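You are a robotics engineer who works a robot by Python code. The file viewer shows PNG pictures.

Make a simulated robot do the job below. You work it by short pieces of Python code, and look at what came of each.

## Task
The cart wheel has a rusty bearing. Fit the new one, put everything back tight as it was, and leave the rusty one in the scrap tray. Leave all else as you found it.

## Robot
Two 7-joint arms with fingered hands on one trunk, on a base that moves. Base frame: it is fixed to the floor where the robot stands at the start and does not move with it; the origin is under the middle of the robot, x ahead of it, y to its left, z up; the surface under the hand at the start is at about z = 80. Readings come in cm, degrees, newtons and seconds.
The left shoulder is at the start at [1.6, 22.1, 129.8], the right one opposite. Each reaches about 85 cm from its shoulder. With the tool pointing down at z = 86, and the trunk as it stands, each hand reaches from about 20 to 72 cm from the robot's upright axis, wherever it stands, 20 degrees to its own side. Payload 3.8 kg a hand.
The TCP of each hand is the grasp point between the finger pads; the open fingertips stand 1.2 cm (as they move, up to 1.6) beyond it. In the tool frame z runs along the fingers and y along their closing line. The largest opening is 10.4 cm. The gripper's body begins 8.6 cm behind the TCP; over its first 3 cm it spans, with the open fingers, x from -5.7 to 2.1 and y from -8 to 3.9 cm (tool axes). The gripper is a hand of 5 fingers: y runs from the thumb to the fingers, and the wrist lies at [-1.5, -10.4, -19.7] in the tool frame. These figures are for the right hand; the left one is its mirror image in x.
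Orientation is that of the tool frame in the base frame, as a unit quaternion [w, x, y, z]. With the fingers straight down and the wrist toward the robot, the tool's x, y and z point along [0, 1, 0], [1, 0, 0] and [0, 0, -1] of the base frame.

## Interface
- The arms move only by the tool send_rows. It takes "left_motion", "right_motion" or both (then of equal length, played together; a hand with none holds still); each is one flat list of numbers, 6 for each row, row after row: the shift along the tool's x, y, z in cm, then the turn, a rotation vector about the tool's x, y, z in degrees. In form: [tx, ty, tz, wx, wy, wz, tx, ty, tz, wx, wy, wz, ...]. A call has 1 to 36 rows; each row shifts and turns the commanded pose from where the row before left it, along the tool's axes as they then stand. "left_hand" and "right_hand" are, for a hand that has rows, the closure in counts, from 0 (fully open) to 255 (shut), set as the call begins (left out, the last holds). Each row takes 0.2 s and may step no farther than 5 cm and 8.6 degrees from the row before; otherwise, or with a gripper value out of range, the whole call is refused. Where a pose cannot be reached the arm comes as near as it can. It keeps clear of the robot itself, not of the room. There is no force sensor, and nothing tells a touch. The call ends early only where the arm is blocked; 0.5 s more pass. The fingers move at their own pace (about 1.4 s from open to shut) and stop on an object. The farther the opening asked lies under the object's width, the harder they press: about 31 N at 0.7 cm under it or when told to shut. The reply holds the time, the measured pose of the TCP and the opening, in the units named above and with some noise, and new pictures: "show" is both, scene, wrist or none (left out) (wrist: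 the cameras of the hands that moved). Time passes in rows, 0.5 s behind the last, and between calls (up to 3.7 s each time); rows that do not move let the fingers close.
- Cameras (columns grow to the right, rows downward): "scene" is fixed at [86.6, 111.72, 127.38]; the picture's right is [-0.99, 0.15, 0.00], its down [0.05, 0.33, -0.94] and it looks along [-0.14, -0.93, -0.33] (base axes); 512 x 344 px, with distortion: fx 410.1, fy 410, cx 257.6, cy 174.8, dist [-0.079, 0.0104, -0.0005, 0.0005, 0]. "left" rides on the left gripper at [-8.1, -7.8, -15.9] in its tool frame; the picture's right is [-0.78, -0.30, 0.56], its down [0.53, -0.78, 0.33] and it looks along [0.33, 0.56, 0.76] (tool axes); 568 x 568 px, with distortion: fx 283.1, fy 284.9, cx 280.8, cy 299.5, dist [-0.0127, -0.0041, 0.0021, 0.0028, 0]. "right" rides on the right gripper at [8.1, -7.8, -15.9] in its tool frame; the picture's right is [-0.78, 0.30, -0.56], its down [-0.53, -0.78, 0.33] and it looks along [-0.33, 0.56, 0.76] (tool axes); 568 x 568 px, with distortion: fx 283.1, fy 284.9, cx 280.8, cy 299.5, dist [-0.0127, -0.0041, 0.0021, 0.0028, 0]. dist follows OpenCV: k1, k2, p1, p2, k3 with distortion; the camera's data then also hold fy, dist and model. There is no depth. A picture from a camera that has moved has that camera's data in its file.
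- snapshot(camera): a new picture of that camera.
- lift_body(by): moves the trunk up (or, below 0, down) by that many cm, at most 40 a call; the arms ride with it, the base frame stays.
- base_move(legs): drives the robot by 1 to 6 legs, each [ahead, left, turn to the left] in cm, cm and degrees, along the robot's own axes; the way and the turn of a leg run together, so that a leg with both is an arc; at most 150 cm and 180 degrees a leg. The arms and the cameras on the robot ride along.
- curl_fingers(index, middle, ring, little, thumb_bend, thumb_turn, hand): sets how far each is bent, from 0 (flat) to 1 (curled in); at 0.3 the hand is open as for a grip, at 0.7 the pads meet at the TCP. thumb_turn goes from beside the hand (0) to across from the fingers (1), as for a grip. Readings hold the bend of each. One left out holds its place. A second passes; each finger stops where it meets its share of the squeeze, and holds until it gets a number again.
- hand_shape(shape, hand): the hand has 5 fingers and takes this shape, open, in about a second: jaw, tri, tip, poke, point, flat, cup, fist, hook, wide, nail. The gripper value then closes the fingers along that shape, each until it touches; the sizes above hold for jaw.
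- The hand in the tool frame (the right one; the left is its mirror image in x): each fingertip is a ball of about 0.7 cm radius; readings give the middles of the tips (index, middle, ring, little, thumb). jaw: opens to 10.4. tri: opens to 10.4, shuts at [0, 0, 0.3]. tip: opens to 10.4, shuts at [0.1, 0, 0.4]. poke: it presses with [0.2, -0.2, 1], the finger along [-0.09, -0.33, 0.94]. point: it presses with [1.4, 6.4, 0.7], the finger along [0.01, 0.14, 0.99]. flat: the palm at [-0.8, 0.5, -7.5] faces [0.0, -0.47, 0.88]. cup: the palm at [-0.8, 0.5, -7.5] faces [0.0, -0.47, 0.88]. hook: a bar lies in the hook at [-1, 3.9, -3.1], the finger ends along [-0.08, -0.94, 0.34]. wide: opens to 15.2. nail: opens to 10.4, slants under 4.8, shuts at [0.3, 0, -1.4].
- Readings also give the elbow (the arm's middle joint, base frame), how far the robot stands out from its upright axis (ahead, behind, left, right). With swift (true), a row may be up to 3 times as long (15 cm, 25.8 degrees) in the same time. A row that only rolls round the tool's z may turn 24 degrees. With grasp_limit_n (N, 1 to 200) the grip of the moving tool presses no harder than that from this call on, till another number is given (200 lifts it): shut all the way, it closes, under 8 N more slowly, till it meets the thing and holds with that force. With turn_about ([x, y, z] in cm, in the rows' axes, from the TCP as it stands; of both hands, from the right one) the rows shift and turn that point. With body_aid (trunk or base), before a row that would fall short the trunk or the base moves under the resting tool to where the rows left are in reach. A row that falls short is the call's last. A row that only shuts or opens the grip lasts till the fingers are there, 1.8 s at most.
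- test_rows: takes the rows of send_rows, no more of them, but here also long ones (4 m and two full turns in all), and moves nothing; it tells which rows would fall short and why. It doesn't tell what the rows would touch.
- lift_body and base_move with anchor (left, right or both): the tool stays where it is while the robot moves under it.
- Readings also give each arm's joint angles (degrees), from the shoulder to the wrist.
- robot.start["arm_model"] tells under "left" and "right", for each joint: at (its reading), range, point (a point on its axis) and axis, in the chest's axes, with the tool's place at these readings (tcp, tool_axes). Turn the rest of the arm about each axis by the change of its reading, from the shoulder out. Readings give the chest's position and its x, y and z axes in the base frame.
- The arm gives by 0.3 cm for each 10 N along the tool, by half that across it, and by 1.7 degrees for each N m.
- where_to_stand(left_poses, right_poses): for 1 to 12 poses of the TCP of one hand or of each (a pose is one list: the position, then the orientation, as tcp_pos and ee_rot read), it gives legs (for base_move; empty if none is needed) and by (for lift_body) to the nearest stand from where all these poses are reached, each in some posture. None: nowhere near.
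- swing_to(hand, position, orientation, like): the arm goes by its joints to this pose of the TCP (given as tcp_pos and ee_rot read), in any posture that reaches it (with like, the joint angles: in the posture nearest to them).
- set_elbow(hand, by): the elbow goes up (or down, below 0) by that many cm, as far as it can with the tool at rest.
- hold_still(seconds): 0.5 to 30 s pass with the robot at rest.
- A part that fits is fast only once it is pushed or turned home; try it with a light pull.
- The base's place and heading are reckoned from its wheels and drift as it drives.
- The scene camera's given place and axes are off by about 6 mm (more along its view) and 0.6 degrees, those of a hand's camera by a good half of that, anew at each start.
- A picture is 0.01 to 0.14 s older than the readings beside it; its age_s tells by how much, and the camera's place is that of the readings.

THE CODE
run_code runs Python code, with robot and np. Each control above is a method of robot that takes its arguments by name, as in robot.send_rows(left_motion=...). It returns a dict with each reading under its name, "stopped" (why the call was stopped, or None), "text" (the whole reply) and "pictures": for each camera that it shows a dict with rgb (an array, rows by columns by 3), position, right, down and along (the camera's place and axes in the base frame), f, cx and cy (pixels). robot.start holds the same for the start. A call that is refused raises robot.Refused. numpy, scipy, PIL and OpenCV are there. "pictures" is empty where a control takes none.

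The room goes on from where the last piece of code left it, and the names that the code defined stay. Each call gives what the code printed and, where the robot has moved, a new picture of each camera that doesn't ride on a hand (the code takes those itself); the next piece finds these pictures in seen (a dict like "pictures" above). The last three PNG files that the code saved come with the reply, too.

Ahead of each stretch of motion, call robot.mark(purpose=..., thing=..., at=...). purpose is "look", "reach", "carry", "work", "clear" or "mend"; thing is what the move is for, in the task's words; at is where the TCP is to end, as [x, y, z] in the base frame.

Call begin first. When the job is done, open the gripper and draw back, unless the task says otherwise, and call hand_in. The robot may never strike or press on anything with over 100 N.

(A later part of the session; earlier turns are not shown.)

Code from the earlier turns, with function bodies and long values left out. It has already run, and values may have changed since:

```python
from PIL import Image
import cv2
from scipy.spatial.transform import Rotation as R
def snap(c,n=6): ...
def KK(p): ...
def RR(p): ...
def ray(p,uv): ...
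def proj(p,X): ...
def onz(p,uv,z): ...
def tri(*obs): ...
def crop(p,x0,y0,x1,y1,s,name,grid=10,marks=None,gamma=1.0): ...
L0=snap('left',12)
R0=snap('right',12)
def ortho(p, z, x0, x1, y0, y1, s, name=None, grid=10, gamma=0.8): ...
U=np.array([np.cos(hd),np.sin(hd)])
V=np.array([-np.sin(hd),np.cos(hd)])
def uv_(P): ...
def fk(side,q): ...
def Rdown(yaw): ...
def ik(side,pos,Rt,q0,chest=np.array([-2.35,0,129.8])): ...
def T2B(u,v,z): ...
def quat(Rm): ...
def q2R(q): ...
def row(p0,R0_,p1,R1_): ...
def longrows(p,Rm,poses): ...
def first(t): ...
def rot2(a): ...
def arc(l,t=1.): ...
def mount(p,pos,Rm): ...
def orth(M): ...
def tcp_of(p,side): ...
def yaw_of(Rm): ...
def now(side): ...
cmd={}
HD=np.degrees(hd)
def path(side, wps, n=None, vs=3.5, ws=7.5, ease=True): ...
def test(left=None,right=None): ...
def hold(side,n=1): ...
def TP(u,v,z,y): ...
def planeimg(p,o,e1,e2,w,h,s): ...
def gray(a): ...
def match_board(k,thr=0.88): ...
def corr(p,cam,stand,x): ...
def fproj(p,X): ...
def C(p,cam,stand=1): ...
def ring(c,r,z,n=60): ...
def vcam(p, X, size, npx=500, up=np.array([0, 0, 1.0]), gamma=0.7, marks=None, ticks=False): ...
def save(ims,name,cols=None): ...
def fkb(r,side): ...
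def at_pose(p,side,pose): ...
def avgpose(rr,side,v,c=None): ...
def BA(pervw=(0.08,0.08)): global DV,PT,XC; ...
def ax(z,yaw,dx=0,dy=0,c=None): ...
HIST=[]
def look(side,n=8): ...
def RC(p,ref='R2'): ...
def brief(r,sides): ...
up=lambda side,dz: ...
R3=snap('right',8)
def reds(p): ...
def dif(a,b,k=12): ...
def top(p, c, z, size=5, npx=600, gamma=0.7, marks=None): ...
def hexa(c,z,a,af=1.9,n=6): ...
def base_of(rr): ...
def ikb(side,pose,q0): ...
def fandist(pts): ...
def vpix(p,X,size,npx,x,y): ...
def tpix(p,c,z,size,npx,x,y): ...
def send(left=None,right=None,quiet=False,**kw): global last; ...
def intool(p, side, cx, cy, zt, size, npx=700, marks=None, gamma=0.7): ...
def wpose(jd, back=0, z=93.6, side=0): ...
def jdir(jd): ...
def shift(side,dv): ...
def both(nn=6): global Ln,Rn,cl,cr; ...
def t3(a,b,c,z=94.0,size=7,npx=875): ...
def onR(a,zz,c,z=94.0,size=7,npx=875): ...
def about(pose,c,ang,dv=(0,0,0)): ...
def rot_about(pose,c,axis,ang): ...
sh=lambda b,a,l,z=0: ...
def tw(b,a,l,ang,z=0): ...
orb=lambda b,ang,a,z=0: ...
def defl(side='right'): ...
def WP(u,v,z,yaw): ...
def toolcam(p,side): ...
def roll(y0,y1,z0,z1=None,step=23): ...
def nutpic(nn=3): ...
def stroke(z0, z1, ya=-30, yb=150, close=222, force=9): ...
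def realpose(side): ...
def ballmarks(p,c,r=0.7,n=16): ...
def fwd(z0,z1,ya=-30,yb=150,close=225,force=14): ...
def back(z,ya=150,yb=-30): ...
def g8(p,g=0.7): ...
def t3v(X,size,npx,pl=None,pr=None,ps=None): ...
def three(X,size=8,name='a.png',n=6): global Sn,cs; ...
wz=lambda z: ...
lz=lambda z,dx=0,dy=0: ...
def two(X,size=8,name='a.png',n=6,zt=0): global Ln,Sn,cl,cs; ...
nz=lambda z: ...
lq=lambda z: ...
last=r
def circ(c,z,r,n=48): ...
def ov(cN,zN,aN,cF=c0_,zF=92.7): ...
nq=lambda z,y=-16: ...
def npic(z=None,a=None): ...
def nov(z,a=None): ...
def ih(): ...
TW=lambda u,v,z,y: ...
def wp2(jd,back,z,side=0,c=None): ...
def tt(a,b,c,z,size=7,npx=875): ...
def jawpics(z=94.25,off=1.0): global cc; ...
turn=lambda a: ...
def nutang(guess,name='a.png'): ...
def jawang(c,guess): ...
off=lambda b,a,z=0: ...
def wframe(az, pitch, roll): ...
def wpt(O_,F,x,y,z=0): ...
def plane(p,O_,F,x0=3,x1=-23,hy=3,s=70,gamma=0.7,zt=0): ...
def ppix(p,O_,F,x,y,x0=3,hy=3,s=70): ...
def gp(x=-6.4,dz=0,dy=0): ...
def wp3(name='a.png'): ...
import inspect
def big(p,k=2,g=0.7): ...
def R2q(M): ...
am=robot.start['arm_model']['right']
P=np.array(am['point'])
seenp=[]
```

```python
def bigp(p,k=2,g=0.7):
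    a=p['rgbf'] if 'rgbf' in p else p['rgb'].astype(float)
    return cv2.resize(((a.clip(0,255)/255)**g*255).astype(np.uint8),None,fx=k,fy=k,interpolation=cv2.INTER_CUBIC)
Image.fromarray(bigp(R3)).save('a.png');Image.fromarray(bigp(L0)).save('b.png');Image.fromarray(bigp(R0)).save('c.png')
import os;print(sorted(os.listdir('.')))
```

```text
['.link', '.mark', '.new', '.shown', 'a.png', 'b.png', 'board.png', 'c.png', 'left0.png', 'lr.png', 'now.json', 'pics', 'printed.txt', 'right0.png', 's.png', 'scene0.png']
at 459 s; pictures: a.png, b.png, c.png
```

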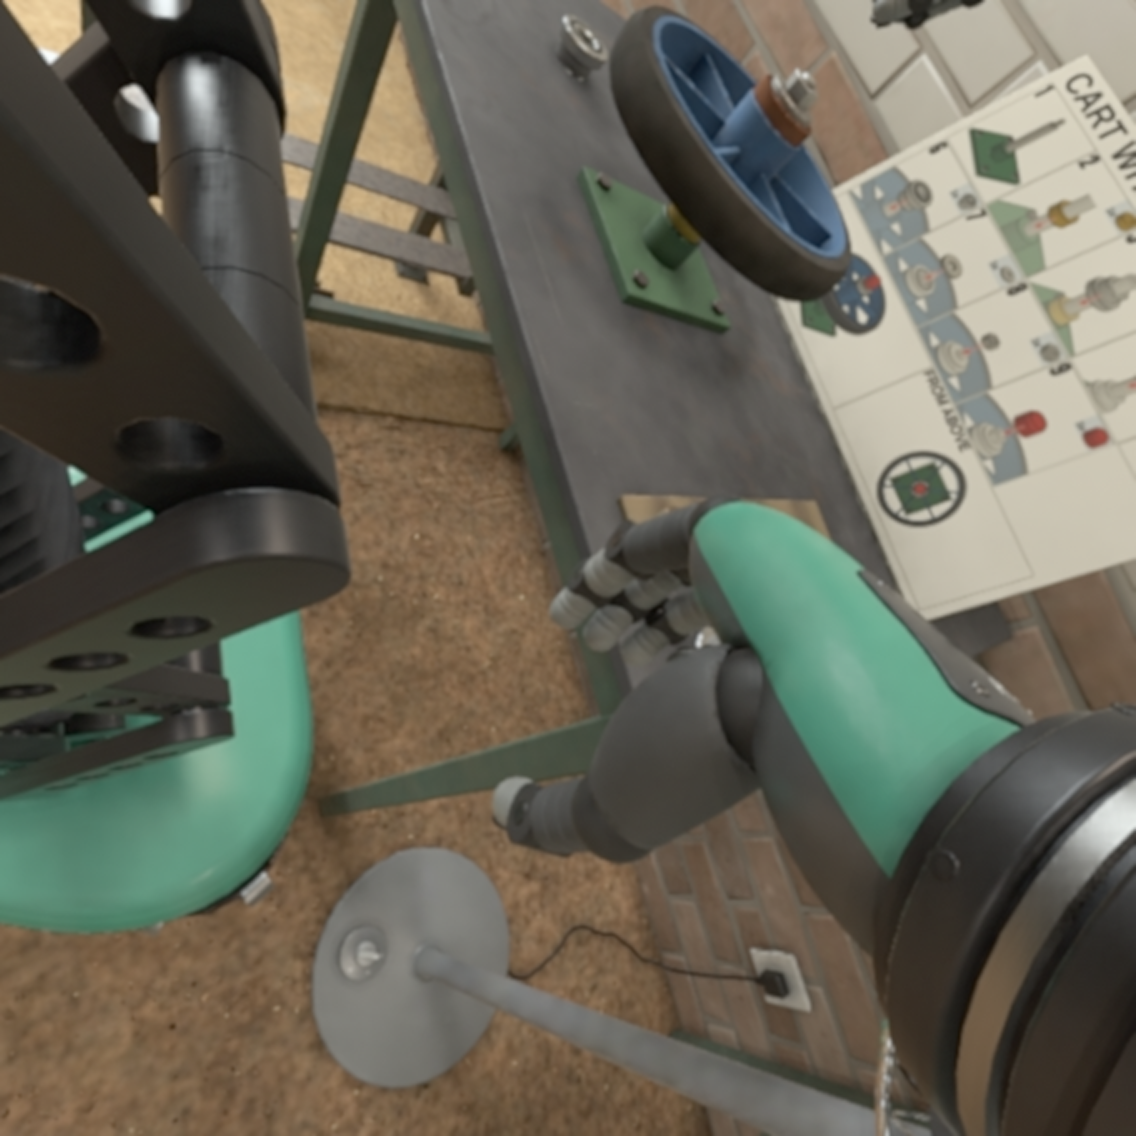

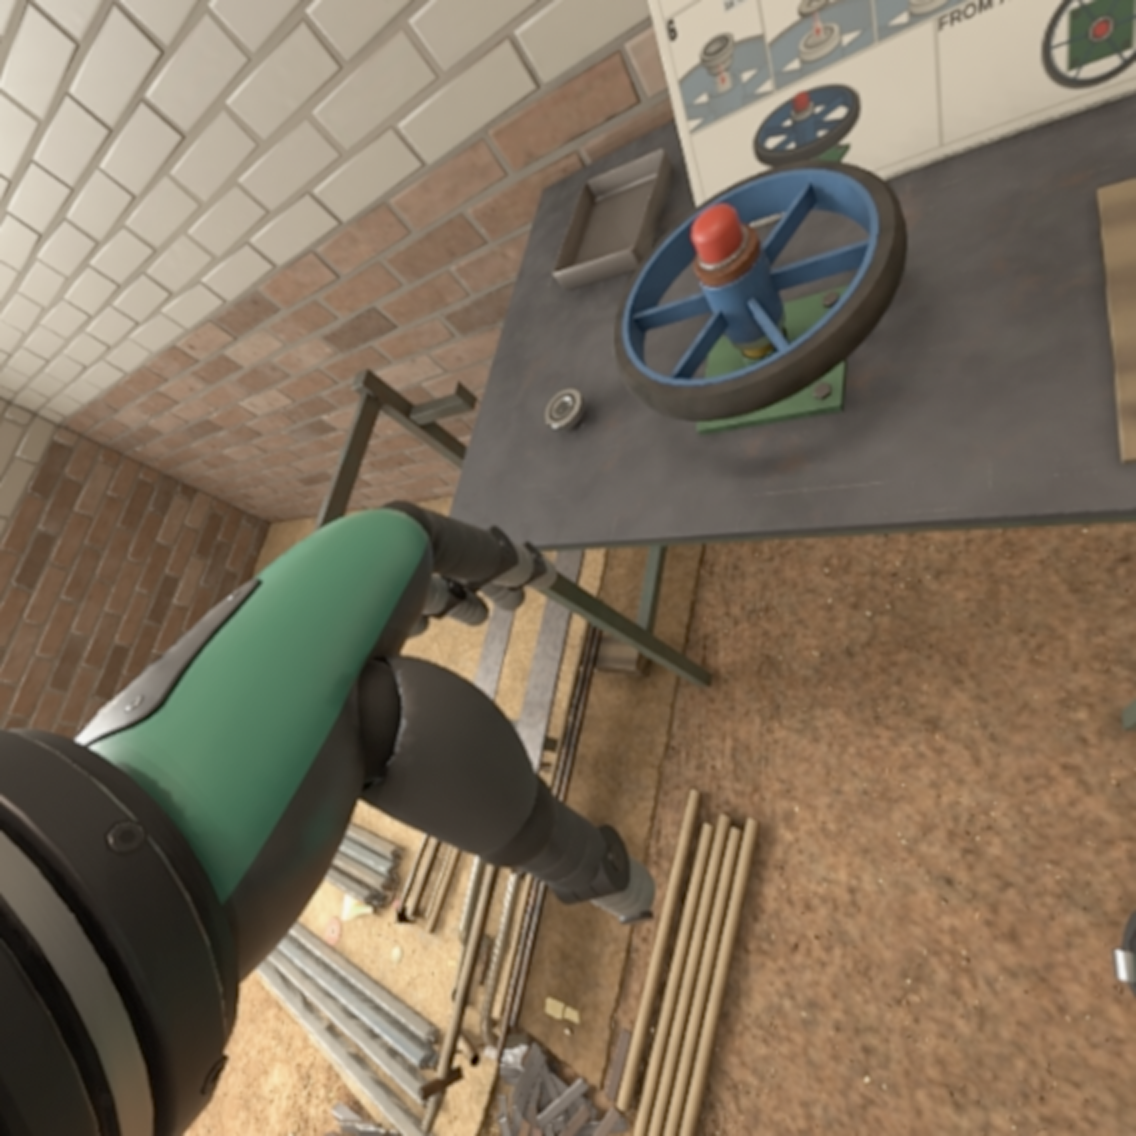

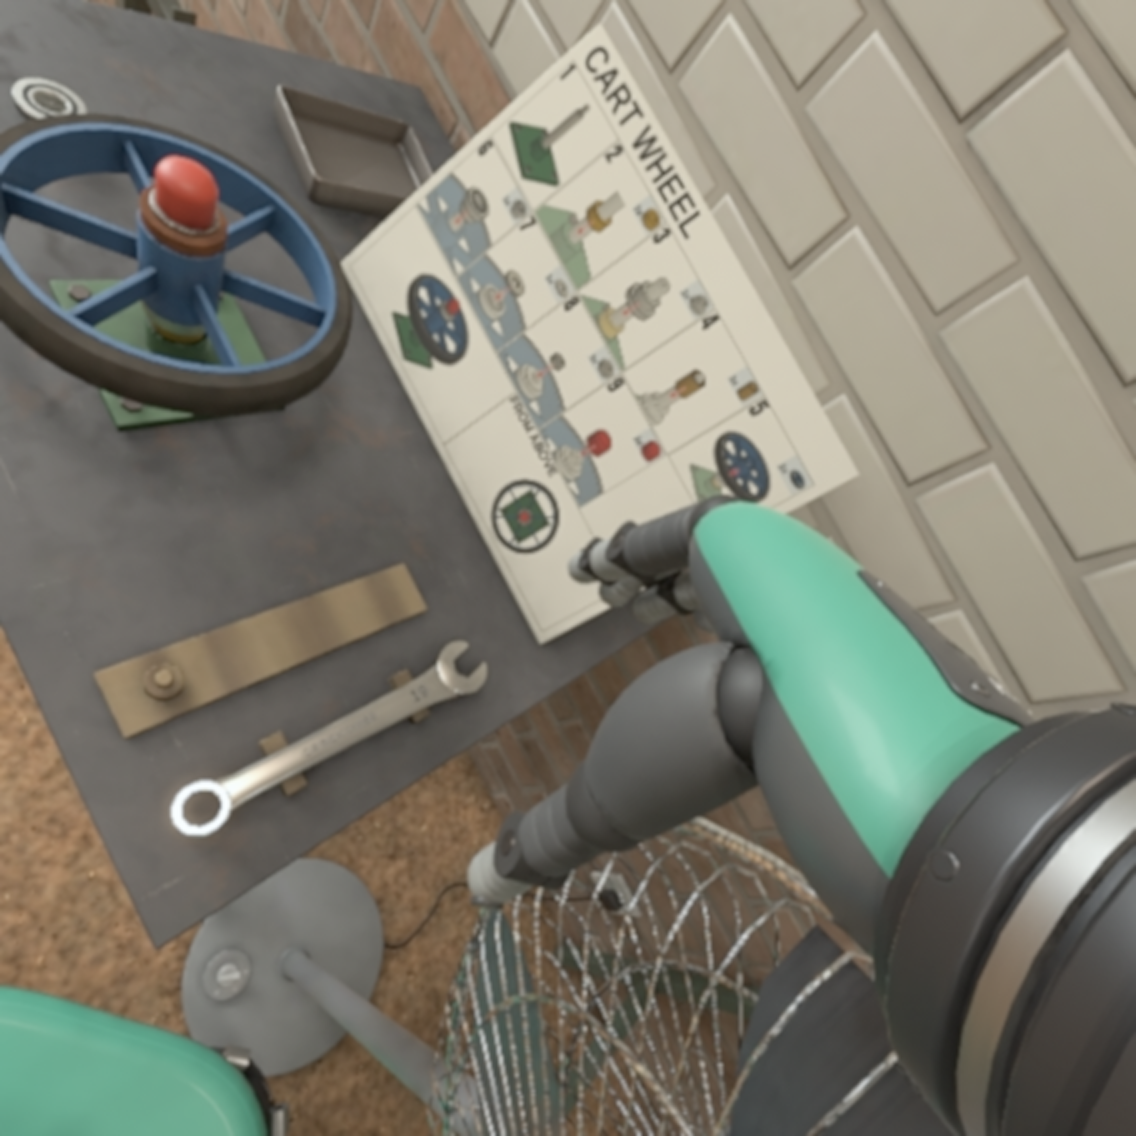

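```python
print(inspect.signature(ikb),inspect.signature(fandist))
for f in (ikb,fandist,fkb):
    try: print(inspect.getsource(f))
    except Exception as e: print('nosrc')
ps=path('right',[TP(8.5,31,97,-45),TP(0,17,96,10),TP(-8,7,88,48)])
print(len(ps),test(right=ps))
```

```text
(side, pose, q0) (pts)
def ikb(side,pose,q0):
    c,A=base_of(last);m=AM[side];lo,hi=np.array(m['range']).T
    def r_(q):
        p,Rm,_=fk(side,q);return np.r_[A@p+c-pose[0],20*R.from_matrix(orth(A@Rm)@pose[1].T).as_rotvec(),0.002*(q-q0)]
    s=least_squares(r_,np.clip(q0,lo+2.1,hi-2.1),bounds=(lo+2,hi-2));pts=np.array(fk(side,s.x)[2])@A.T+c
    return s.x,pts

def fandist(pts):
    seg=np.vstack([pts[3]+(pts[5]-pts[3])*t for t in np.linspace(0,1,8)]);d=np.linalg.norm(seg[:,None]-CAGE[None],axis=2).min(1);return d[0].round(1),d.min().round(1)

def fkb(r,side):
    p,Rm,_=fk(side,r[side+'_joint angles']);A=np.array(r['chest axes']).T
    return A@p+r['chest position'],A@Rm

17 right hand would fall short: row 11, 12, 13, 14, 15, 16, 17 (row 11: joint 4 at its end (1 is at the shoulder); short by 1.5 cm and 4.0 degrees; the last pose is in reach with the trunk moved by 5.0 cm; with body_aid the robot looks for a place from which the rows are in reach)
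at 459 s; pictures: scene
```

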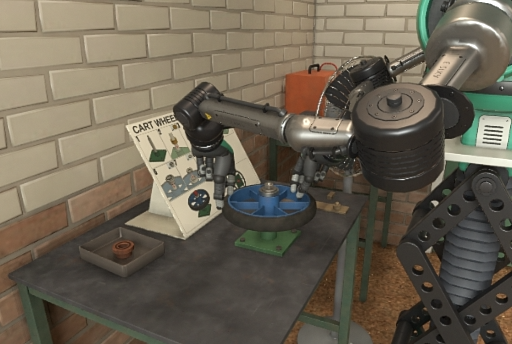

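```python
for wps in ([TP(9,31,96,-45),TP(6,18,91,0),TP(-2,10,86,35),TP(-9,5,85,50)],[TP(9,30,96,-45),TP(7,17,90,0),TP(0,9,86,35),TP(-9,5,84,50)]):
    ps=path('right',wps)
    print(len(ps),test(right=ps))
    q=np.array(last['right_joint angles'])
    o=[]
    for p_ in ps:
        q,pts=ikb('right',p_,q);o.append(fandist(pts))
    print(np.array(o).T)
```

```text
18 every row is in reach
[[20.2 19.9 19.5 18.9 17.3 15.4 13.8 12.7 12.1 12.  12.3 12.7 13.5 14.6
  16.8 20.3 24.2 26.4]
 [20.2 19.9 19.5 18.9 17.3 15.4 13.8 12.7 12.1 12.  12.3 12.7 13.5 14.5
  16.3 19.3 21.9 22.9]]
19 every row is in reach
[[20.1 19.5 19.  18.3 16.6 15.  13.5 12.5 11.9 11.8 12.2 12.7 13.7 14.7
  16.2 18.4 21.  23.7 25.1]
 [20.1 19.5 19.  18.3 16.6 15.  13.5 12.5 11.9 11.8 12.2 12.7 13.6 14.3
  15.5 17.3 19.5 21.4 22.4]]
at 459 s; pictures: scene
```

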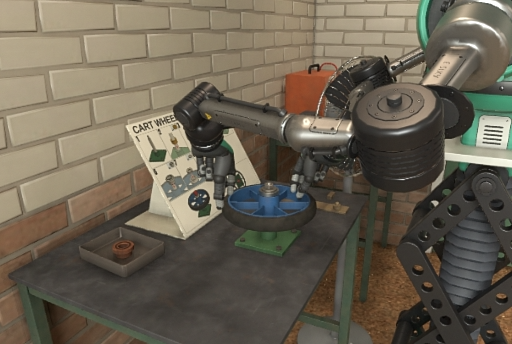

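```python
ps=path('right',[TP(9,31,96,-45),TP(6,18,91,0),TP(-2,10,86,35),TP(-9,5,85,50)])
robot.mark(purpose='mend',thing='wrench',at=[float(x) for x in ps[-1][0]])
send(right=ps)
Rf1=look('right',10)
Image.fromarray(bigp(Rf1)).save('a.png')
Lf1=snap('left',8);Image.fromarray(bigp(Lf1)).save('b.png')
```

```text
right t 463.2 cmd [33.08 13.8  85.  ] yaw 50.0 w 1.34 q [60.1, 86.9, -125.0, 139.6, -3.4, -23.3, 47.3] stop None
   read [ 0.14 -0.06  0.35] [-0.07 -0.09  0.56] fk [ 0.06 -0.13  0.45] [-0.12 -0.15  0.59] cam [ 0.01 -0.1   0.2 ] [-0.07 -0.09  0.61] chest [27.95, 39.94, 129.6]
   tips [[0.91, 1.3, 0.38], [-0.91, 1.3, 0.33], [-2.49, -0.7, -5.44], [-3.71, -0.76, -6.18], [0.06, -1.45, 0.3]]
at 463 s; pictures: scene, a.png, b.png
```

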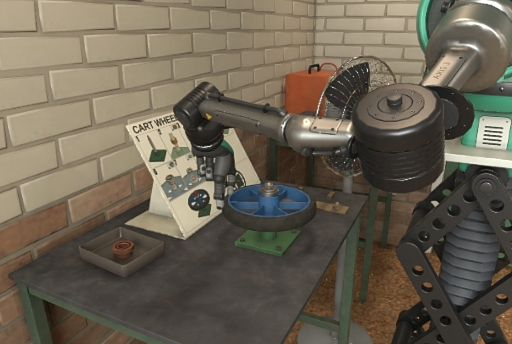

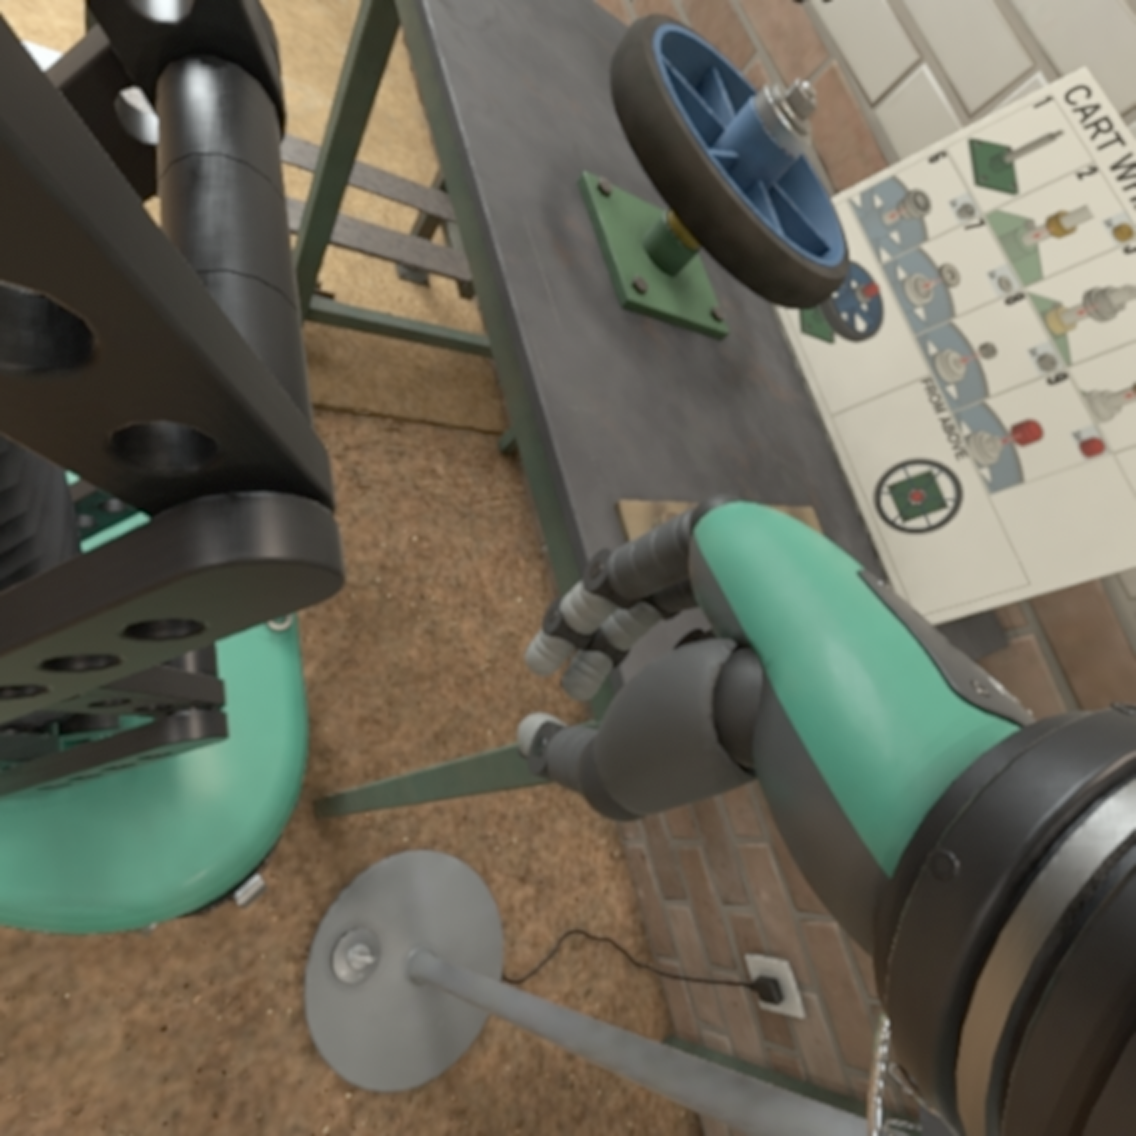

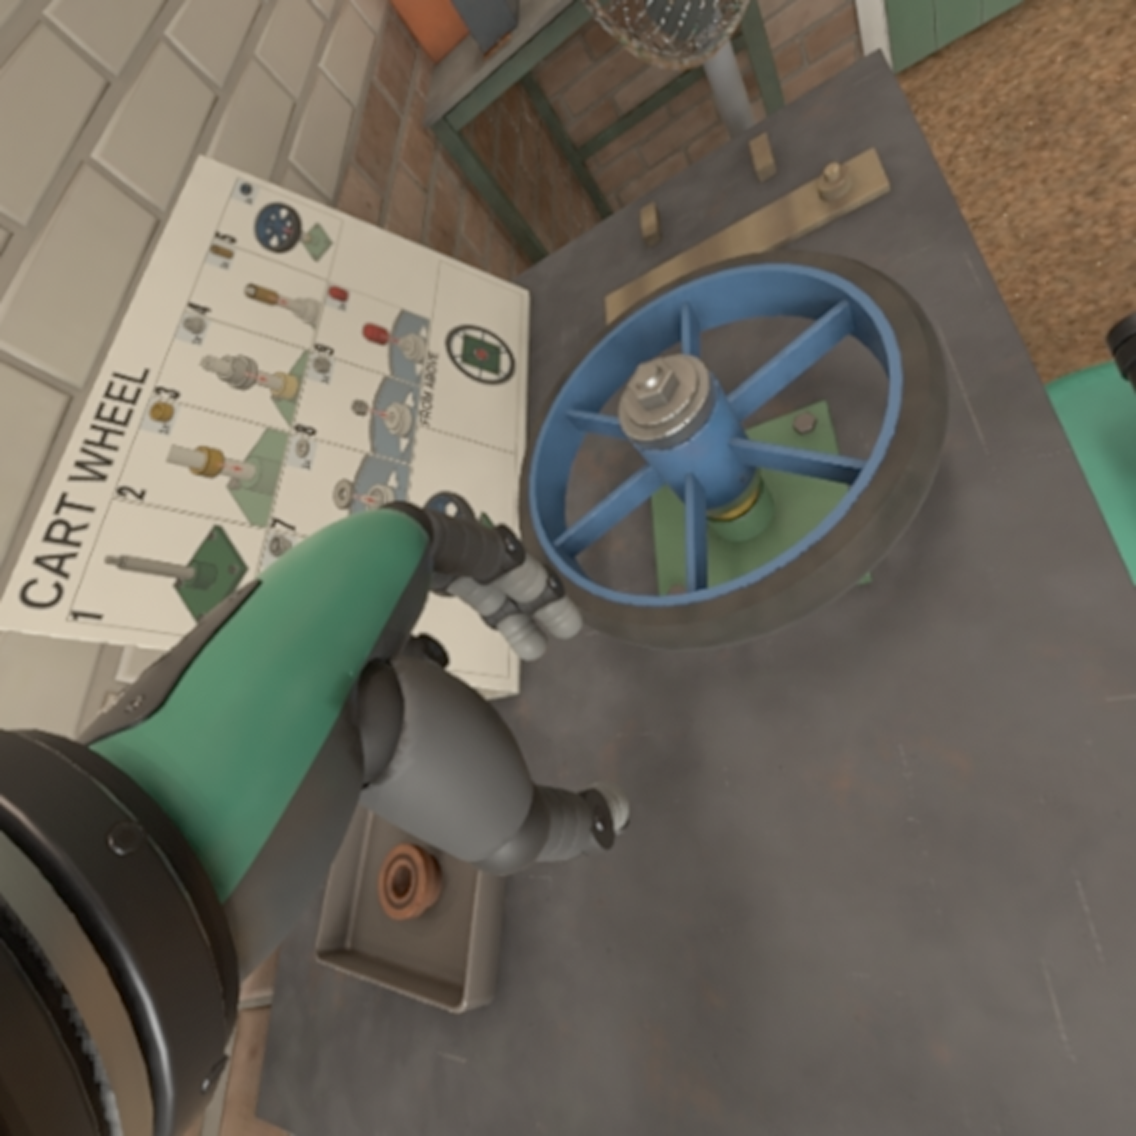

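```python
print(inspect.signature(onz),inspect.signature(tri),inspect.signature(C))
Sn=snap('scene',10);cs=DV['S']|{'rgbf':Sn['rgbf']}
for nm,px in dict(gus_rear=(447,637),gus_front=(510,655),base_rl=(375,672),base_fl=(555,718),bench_rl=(27,826),bench_rear=(447,600)).items():
    P_=onz(cs,(px[0]/3-0.33,px[1]/3-0.33),80.3);print(nm,uv_(P_).round(1))
cf1=C(Rf1,'right')
for z in (20,25,30,35):
    print(z,'ring',uv_(onz(cf1,(280/2,622/2),z)).round(1),'edge',uv_(onz(cf1,(306/2,720/2),z)).round(1),'side',uv_(onz(cf1,(60/2,930/2),z)).round(1))
Image.fromarray(np.hstack([cv2.resize(g8(x)[270:370,90:190],None,fx=8,fy=8,interpolation=cv2.INTER_CUBIC) for x in (R3,Rf1)])).save('a.png')
```

```text
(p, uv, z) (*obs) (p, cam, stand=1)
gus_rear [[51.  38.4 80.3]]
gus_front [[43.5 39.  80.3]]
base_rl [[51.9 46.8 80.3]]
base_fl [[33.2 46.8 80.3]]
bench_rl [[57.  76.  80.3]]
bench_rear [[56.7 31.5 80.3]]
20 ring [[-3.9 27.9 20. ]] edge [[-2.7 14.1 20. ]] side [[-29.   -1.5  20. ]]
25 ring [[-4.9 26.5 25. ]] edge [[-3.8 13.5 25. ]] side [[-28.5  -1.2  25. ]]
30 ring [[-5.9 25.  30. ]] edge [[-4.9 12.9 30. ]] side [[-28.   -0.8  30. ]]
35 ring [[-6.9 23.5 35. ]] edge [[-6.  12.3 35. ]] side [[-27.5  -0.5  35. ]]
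at 463 s; pictures: a.png
```

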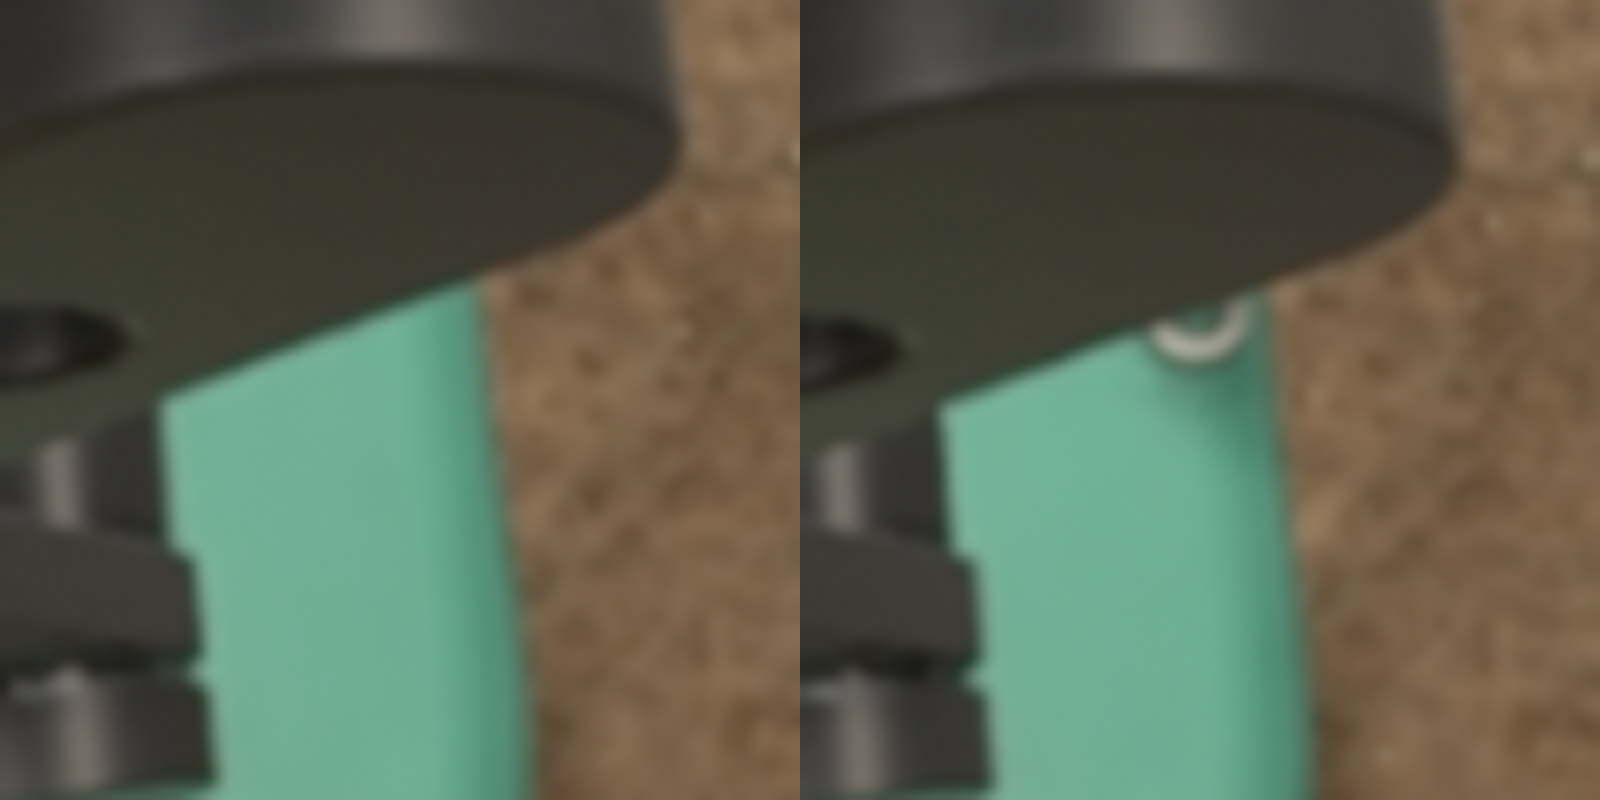

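```python
tgt=TP(6,53,96,-80)
ps=path('left',[tgt])
print(len(ps),test(left=ps))
robot.mark(purpose='mend',thing='wrench',at=[float(x) for x in tgt[0]])
if 'every row' in test(left=ps):
    send(left=ps)
    Lf2=look('left',12)
    Image.fromarray(bigp(Lf2)).save('a.png')
    cf2=C(Lf2,'left')
    save([vcam(cf2,T2B(-6,30,25),50,1000,up=np.r_[U,0])],'b.png')
```

```text
6 every row is in reach
left t 465.0 cmd [72.52 45.   96.  ] yaw -80.0 w 5.34 q [-37.1, 66.9, 24.3, 120.6, 99.5, -67.5, -65.9] stop None
   read [-0.07  0.03  0.24] [0.   0.   0.06] fk [-0.09 -0.1   0.32] [-0.03 -0.23  0.09] cam [-0.18 -0.01  0.18] [-0.06 -0.09  0.01] chest [28.13, 39.89, 129.57]
   tips [[-0.87, 3.27, 0.38], [0.89, 3.35, 0.42], [2.51, -0.71, -5.52], [3.54, -0.72, -6.16], [0.0, -3.52, 0.29]]
at 465 s; pictures: scene, a.png, b.png
```

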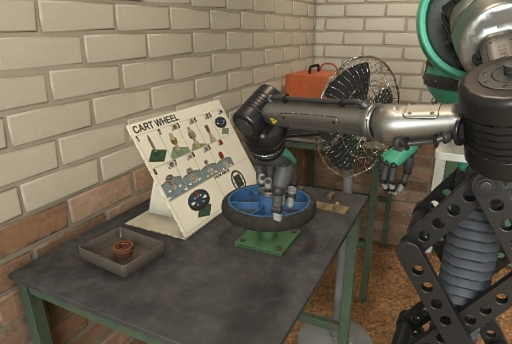

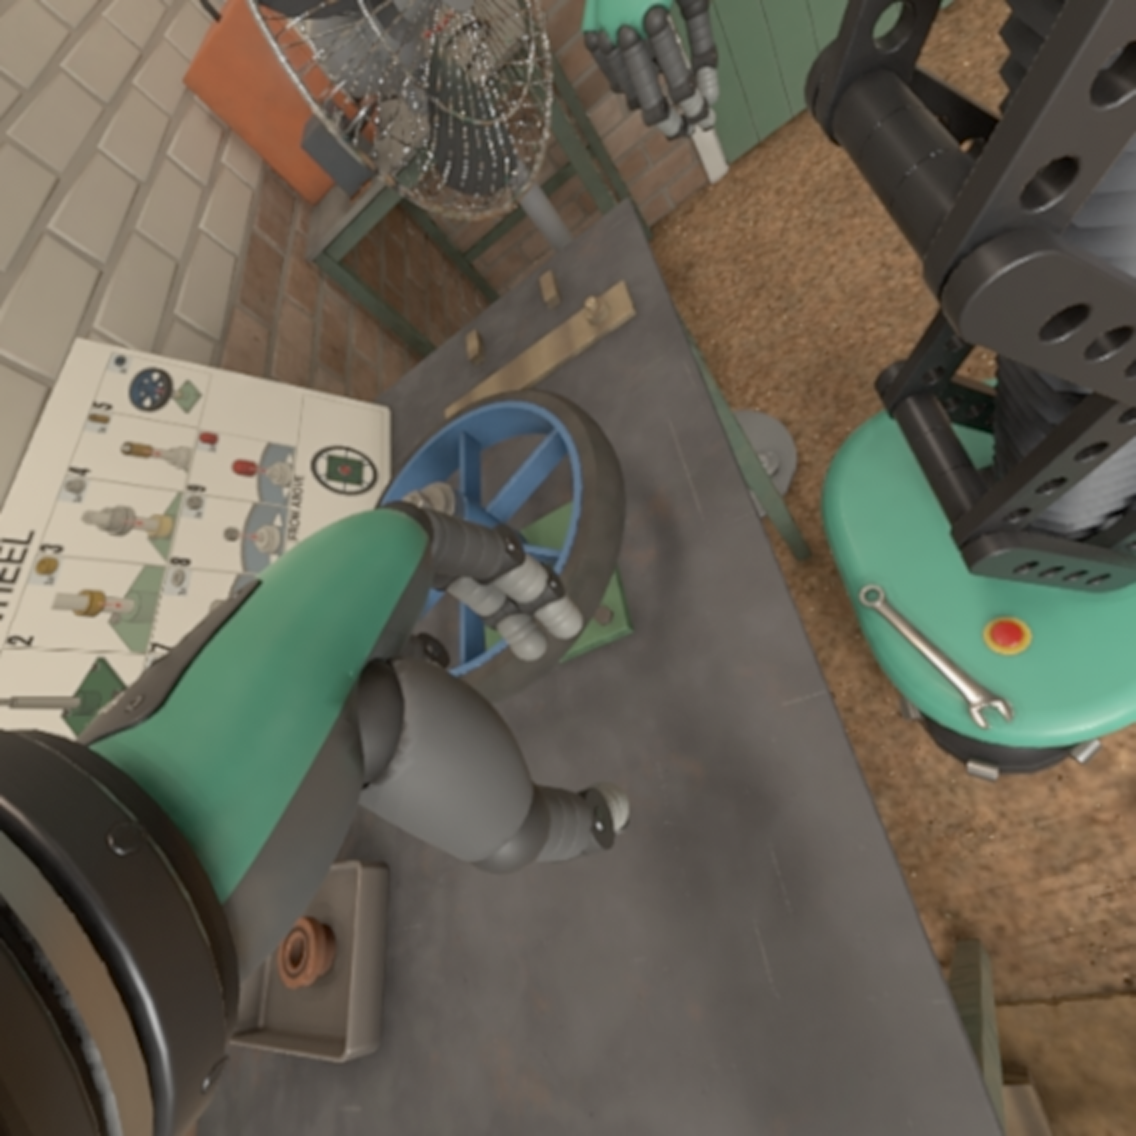

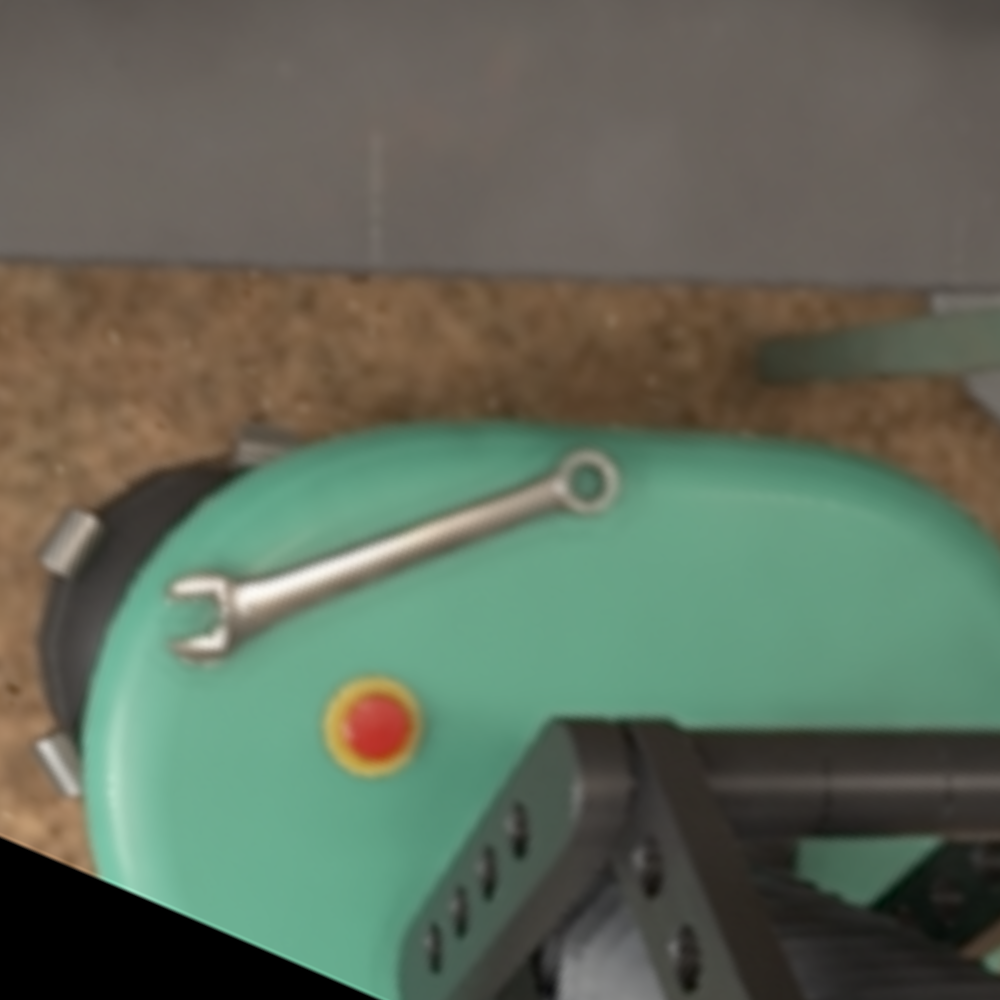

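```python
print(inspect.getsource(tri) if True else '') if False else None
try:
    X=tri((cf1,(90+(1200-800)/8-0.44,270+313/8-0.44)),(cf2,(871.5/2-0.25,597/2-0.25)));print(X)
except Exception as e: print(e)
Xr=X[0] if isinstance(X,tuple) else X
print(uv_(Xr))
for z in (18,20,22,24,26):
    a=onz(cf2,(871.5/2-0.25,597/2-0.25),z);b=onz(cf2,(988/2-0.25,709/2-0.25),z);e=onz(cf2,(1007/2-.25,636/2-.25),z)
    print(z,uv_(a).round(1),uv_(b).round(1),np.linalg.norm(a-b).round(2),'estop',uv_(e).round(1))
# length of the wrench at the start
c_=C(R0,'right',0) if False else R0
a=onz(R0,(201/2,806/2),81.4);b=onz(R0,(463/2,668/2),81.4);print('len',np.linalg.norm(a-b),uv_(a),uv_(b))
print(last['robot x, y, heading'],uv_(np.r_[last['robot x, y, heading'][:2],0]),uv_(np.array(last['chest position'])))
```

```text
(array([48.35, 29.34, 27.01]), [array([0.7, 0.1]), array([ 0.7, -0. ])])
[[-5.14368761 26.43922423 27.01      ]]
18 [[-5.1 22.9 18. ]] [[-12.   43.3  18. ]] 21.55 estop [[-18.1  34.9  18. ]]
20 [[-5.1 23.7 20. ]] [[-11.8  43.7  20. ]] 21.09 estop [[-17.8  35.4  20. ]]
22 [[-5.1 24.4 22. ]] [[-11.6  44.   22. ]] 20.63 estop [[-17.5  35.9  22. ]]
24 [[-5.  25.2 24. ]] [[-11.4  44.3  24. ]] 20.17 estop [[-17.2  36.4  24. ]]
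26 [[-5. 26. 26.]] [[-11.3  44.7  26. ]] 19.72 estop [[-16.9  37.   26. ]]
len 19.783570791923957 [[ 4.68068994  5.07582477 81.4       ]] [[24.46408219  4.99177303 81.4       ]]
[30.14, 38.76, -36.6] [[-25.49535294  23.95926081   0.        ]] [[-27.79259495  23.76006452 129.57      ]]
at 465 s; pictures: none, as the robot has not moved
```

```python
def t2(*o):
    X,e=tri(*o);return uv_(X)[0].round(1),np.round(e,1).tolist()
Sn=snap('scene',10);cs=DV['S']|{'rgbf':Sn['rgbf']}
Image.fromarray(cv2.resize(g8(Sn)[120:344,340:512],None,fx=6,fy=6,interpolation=cv2.INTER_CUBIC)).save('a.png')
def onv(p,px,v):
    a=uv_(onz(p,px,0))[0];c=uv_(p['position'])[0];t=(v-c[1])/(a[1]-c[1]);return (c+t*(a-c)).round(1)
for v in (32,33,34,35):
    print(v,'upper knee S',onv(cs,(1230/3,765/3),v),'L',onv(cf2,(990/2,305/2),v),'| lower knee L',onv(cf2,(985/2,558/2),v),'top pivot',onv(cs,(1457/3,560/3),v))
# margin test: left hand towards the upper knee tube
for tg in (TP(-11,30,60,-80),TP(-30,35,80,-80),TP(-20,40,95,-80)):
    ps=path('left',[tg],n=36,ease=False);t=robot.test_rows(left_motion=longrows(cmd['left'][0],cmd['left'][1],ps))['text'];print(uv_(tg[0]),t[:900]);print()
```

```text
32 upper knee S [-16.2  32.   80.3] L [-16.6  32.   78.7] | lower knee L [-16.6  32.   40.5] top pivot [-28.4  32.   98.4]
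33 upper knee S [-16.2  33.   80.9] L [-16.2  33.   79.9] | lower knee L [-16.1  33.   43.1] top pivot [-28.3  33.   98.8]
34 upper knee S [-16.3  34.   81.4] L [-15.7  34.   81.1] | lower knee L [-15.7  34.   45.8] top pivot [-28.2  34.   99.1]
35 upper knee S [-16.3  35.   82. ] L [-15.2  35.   82.4] | lower knee L [-15.2  35.   48.4] top pivot [-28.1  35.   99.4]
[[-11.  30.  60.]] left hand would fall short: row 26, 27, 28, 29, 30, 31, 32, 33, 34, 35, 36 (row 26: the arm would meet the robot's body; short by 1.1 cm and 0.0 degrees; no clear posture reaches the last pose from here; it does with the base -7.1 cm ahead and 7.1 to the left; with body_aid the robot looks for a place from which the rows are in reach)
left fingertips at the last pose, as now bent (base frame): [[43.0, 32.8, 59.7], [44.6, 32.0, 59.7], [47.8, 35.1, 65.6], [48.8, 34.7, 66.3], [46.7, 38.6, 59.8]]

[[-30.  35.  80.]] left hand would fall short: row 24, 25, 26, 27, 28, 29, 30, 31, 32, 33, 34, 35, 36 (row 24: the arm would meet the robot's body; short by 1.2 cm and 0.0 degrees; no clear posture reaches the last pose from here; it does with the base 10.0 cm ahead and 0.0 to the left and the trunk moved by -15.0; with body_aid the robot looks for a place from which the rows are in reach)
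left fingertips at the last pose, as now bent (base frame): [[30.4, 47.6, 79.9], [31.9, 46.8, 79.9], [35.1, 49.8, 85.7], [36.1, 49.5, 86.4], [34.0, 53.4, 79.9]]

[[-20.  40.  95.]] left hand would fall short: row 17, 18, 19, 20, 21, 22, 23, 24, 25, 26, 27, 28, 29, 30, 31, 32, 33, 34, 35, 36 (row 17: joint 4 at its end (1 is at the shoulder); short by 0.7 cm and 0.0 degrees; the last pose is in reach with the trunk moved by -35.0 cm; with body_aid the robot looks for a place from which the rows are in reach)
left fingertips at the last pose, as now bent (base frame): [[41.5, 46.1, 94.6], [43.1, 45.3, 94.6], [46.3, 48.4, 100.5], [47.3, 48.0, 101.2], [45.2, 52.0, 94.7]]
at 465 s; pictures: scene, a.png
```

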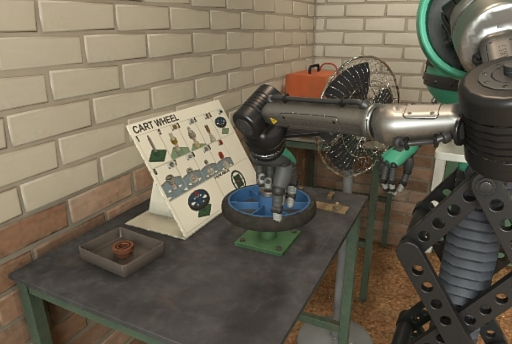

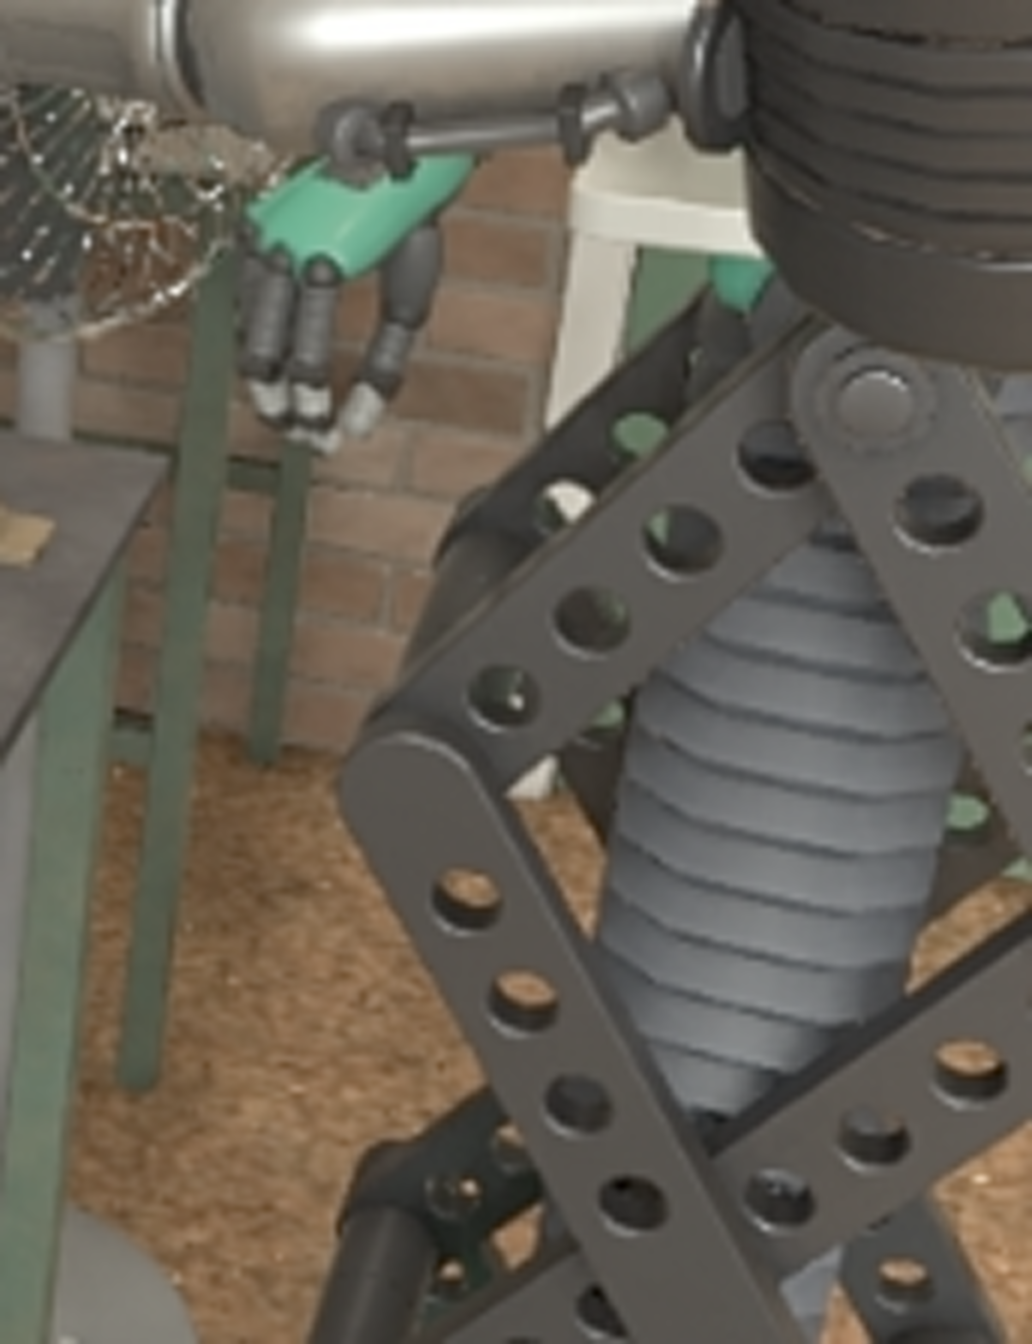

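```python
U3=np.r_[U,0];V3=np.r_[V,0];Z3=np.array([0,0,1.])
def tst(side,poses):
    t=robot.test_rows(**{side+'_motion':longrows(cmd[side][0],cmd[side][1],poses)})['text'];return t.split('\n')[0]
import re
def firstbad(t):
    m=re.search(r'\(row (\d+): ([^;]*); short by ([\d.]+) cm',t);return (int(m.group(1)),m.group(2),float(m.group(3))) if m else None
Rs=np.column_stack([-U3,-Z3,-V3])
print(np.linalg.det(Rs))
for (u_,z_) in ((-16.2,80.5),(-22,71),(-28.3,62)):
    vs_=np.arange(42,31,-0.35)
    ps=[TP(0,60,90,-85),(T2B(u_,55,z_),Rs)]+[(T2B(u_,v,z_),Rs) for v in vs_]
    t=tst('left',ps);fb=firstbad(t);print(u_,z_,fb,vs_[fb[0]-3] if fb and fb[0]>2 else t[:300])
```

```text
1.0
-16.2 80.5 (6, "the arm would meet the robot's body", 0.6) 40.949999999999996
-22 71 (5, "the arm would meet the robot's body", 0.5) 41.3
-28.3 62 (2, 'the arm is stretched', 2.6) left hand would fall short: row 2, 4, 5, 6, 7, 8, 9, 10, 11, 12, 13, 14, 15, 16, 17, 18, 19, 20, 21, 22, 23, 24, 25, 26, 27, 28, 29, 30, 31, 32, 33, 34 (row 2: the arm is stretched; short by 2.6 cm and 11.0 degrees; no clear posture reaches the last pose from here; it does with the base -14.1 cm ahe
at 465 s; pictures: scene
```

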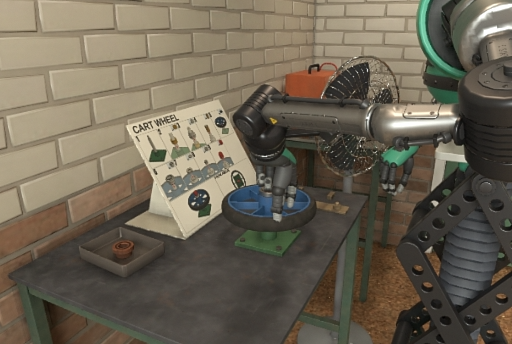

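```python
ring=np.array([-5.1,26.3]);jaw=np.array([-11.3,44.8]);dW=(jaw-ring)/np.linalg.norm(jaw-ring)
def wts(side,pose):
    r=robot.where_to_stand(**{side+'_poses':[list(map(float,pose[0]))+R2q(pose[1])]});return r['legs'],r['by']
def tiltR(yaw,tx=0,ty=0): return Rdown(yaw+HD)@R.from_euler('y',ty,degrees=True).as_matrix()@R.from_euler('x',tx,degrees=True).as_matrix()
import time
for s in (10,16,20):
    g=ring+dW*s
    for z in (27,31,35,40):
        o=[]
        for yaw,ty in ((-162,0),(-162,25),(-72,0),(18,-25)):
            t0=time.time();o.append(wts('left',(T2B(g[0],g[1],z),tiltR(yaw,0,ty))))
        print(s,z,o)
print(tst('left',[(T2B(-9,38,27),tiltR(-162,0,25))]))
print([ (tiltR(-162,0,25)[:2,2]@e).round(2) for e in (U,V)])
```

```text
10 27 [([[-7.5, -15.0, 0.0], [0.0, 0.0, -15.0]], -30.0), ([[-15.0, 0.0, 0.0], [0.0, 0.0, -15.0]], -30.0), ([[-15.0, 0.0, 0.0], [0.0, 0.0, -15.0]], -30.0), ([[-15.0, -7.5, 0.0]], -30.0)]
10 31 [([[-7.5, -7.5, 0.0]], -30.0), ([[-7.5, 0.0, 0.0]], -30.0), ([[-7.5, 0.0, 0.0]], -30.0), ([[-7.5, -7.5, 0.0]], -30.0)]
10 35 [([[-7.5, 7.5, 0.0]], -30.0), ([[-7.5, 7.5, 0.0]], -30.0), ([[-7.5, 0.0, 0.0]], -30.0), ([[-7.5, -7.5, 0.0]], -30.0)]
10 40 [([[-7.5, -7.5, 0.0]], -30.0), ([[-7.5, 7.5, 0.0]], -30.0), ([[-7.5, 0.0, 0.0]], -30.0), ([[-7.5, -7.5, 0.0]], -30.0)]
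16 27 [([[-7.5, -7.5, 0.0], [0.0, 0.0, -15.0]], -30.0), ([[-7.5, -7.5, 0.0]], -30.0), ([[-7.5, -7.5, 0.0]], -30.0), ([[-15.0, 0.0, 0.0]], -30.0)]
16 31 [([[-7.5, 0.0, 0.0]], -30.0), ([[-7.5, 0.0, 0.0]], -30.0), ([[-7.5, 0.0, 0.0]], -30.0), ([], -30.0)]
16 35 [([[-7.5, 0.0, 0.0]], -30.0), ([[-7.5, 0.0, 0.0]], -30.0), ([[-7.5, 0.0, 0.0]], -30.0), ([[-7.5, 0.0, 0.0]], -30.0)]
16 40 [([[-7.5, 0.0, 0.0]], -30.0), ([[-7.5, 0.0, 0.0]], -30.0), ([[-7.5, 7.5, 0.0]], -20.0), ([[-7.5, 0.0, 0.0]], -30.0)]
20 27 [([[-7.5, -7.5, 0.0]], -30.0), ([[-7.5, -7.5, 0.0]], -30.0), ([[-15.0, 7.5, 0.0]], -30.0), ([[-15.0, 0.0, 0.0]], -30.0)]
20 31 [([[-7.5, 0.0, 0.0]], -30.0), ([], -30.0), ([], -30.0), ([], -30.0)]
20 35 [([[-7.5, 0.0, 0.0]], -30.0), ([], -30.0), ([[-7.5, 0.0, 0.0]], -30.0), ([], -30.0)]
20 40 [([[0.0, 0.0, -15.0]], -20.0), ([], -30.0), ([[-7.5, 7.5, 0.0]], -20.0), ([], -30.0)]
left hand would fall short: row 1 (row 1: joint 7 at its end (1 is at the shoulder); short by 28.8 cm and 34.0 degrees; no clear posture reaches the last pose from here; it does with the base 0.0 cm ahead and -20.0 to the left and the trunk moved by -30.0; with body_aid the robot looks for a place from which the rows are in reach)
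[np.float64(0.13), np.float64(-0.4)]
at 465 s; pictures: scene
```

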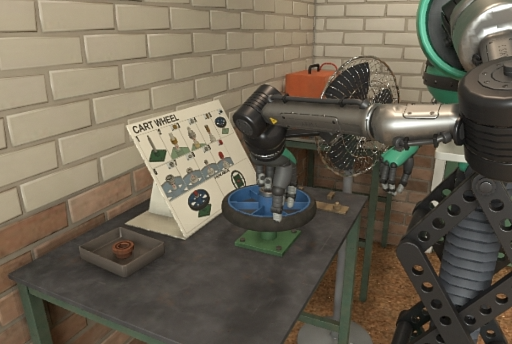

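```python
def okp(side,pose):
    l,b=wts(side,pose);return l is not None and len(l)==0
def zmin(side,g,M,lo=22,hi=33):
    if not okp(side,(T2B(g[0],g[1],hi),M)): 
        if okp(side,(T2B(g[0],g[1],31),M)): hi=31
        else: return None
    while hi-lo>0.3:
        m=(lo+hi)/2
        if okp(side,(T2B(g[0],g[1],m),M)): hi=m
        else: lo=m
    return round(hi,1)
t0=time.time()
for s in (14,16,18,20):
    g=ring+dW*s
    print(s,[(yaw,ty,tx,zmin('left',g,tiltR(yaw,tx,ty))) for yaw,ty,tx in ((-162,25,0),(-162,45,0),(18,-25,0),(18,-45,0),(18,-25,25),(-72,0,0))],round(time.time()-t0))
```

```text
14 [(-162, 25, 0, None), (-162, 45, 0, None), (18, -25, 0, None), (18, -45, 0, None), (18, -25, 25, 29.3), (-72, 0, 0, None)] 5
16 [(-162, 25, 0, None), (-162, 45, 0, 28.2), (18, -25, 0, 29.0), (18, -45, 0, None), (18, -25, 25, 29.2), (-72, 0, 0, None)] 14
18 [(-162, 25, 0, 28.0), (-162, 45, 0, 28.2), (18, -25, 0, 29.4), (18, -45, 0, None), (18, -25, 25, 29.2), (-72, 0, 0, None)] 29
20 [(-162, 25, 0, 28.0), (-162, 45, 0, 28.2), (18, -25, 0, 29.7), (18, -45, 0, None), (18, -25, 25, 29.2), (-72, 0, 0, 27.6)] 45
at 465 s; pictures: scene
```

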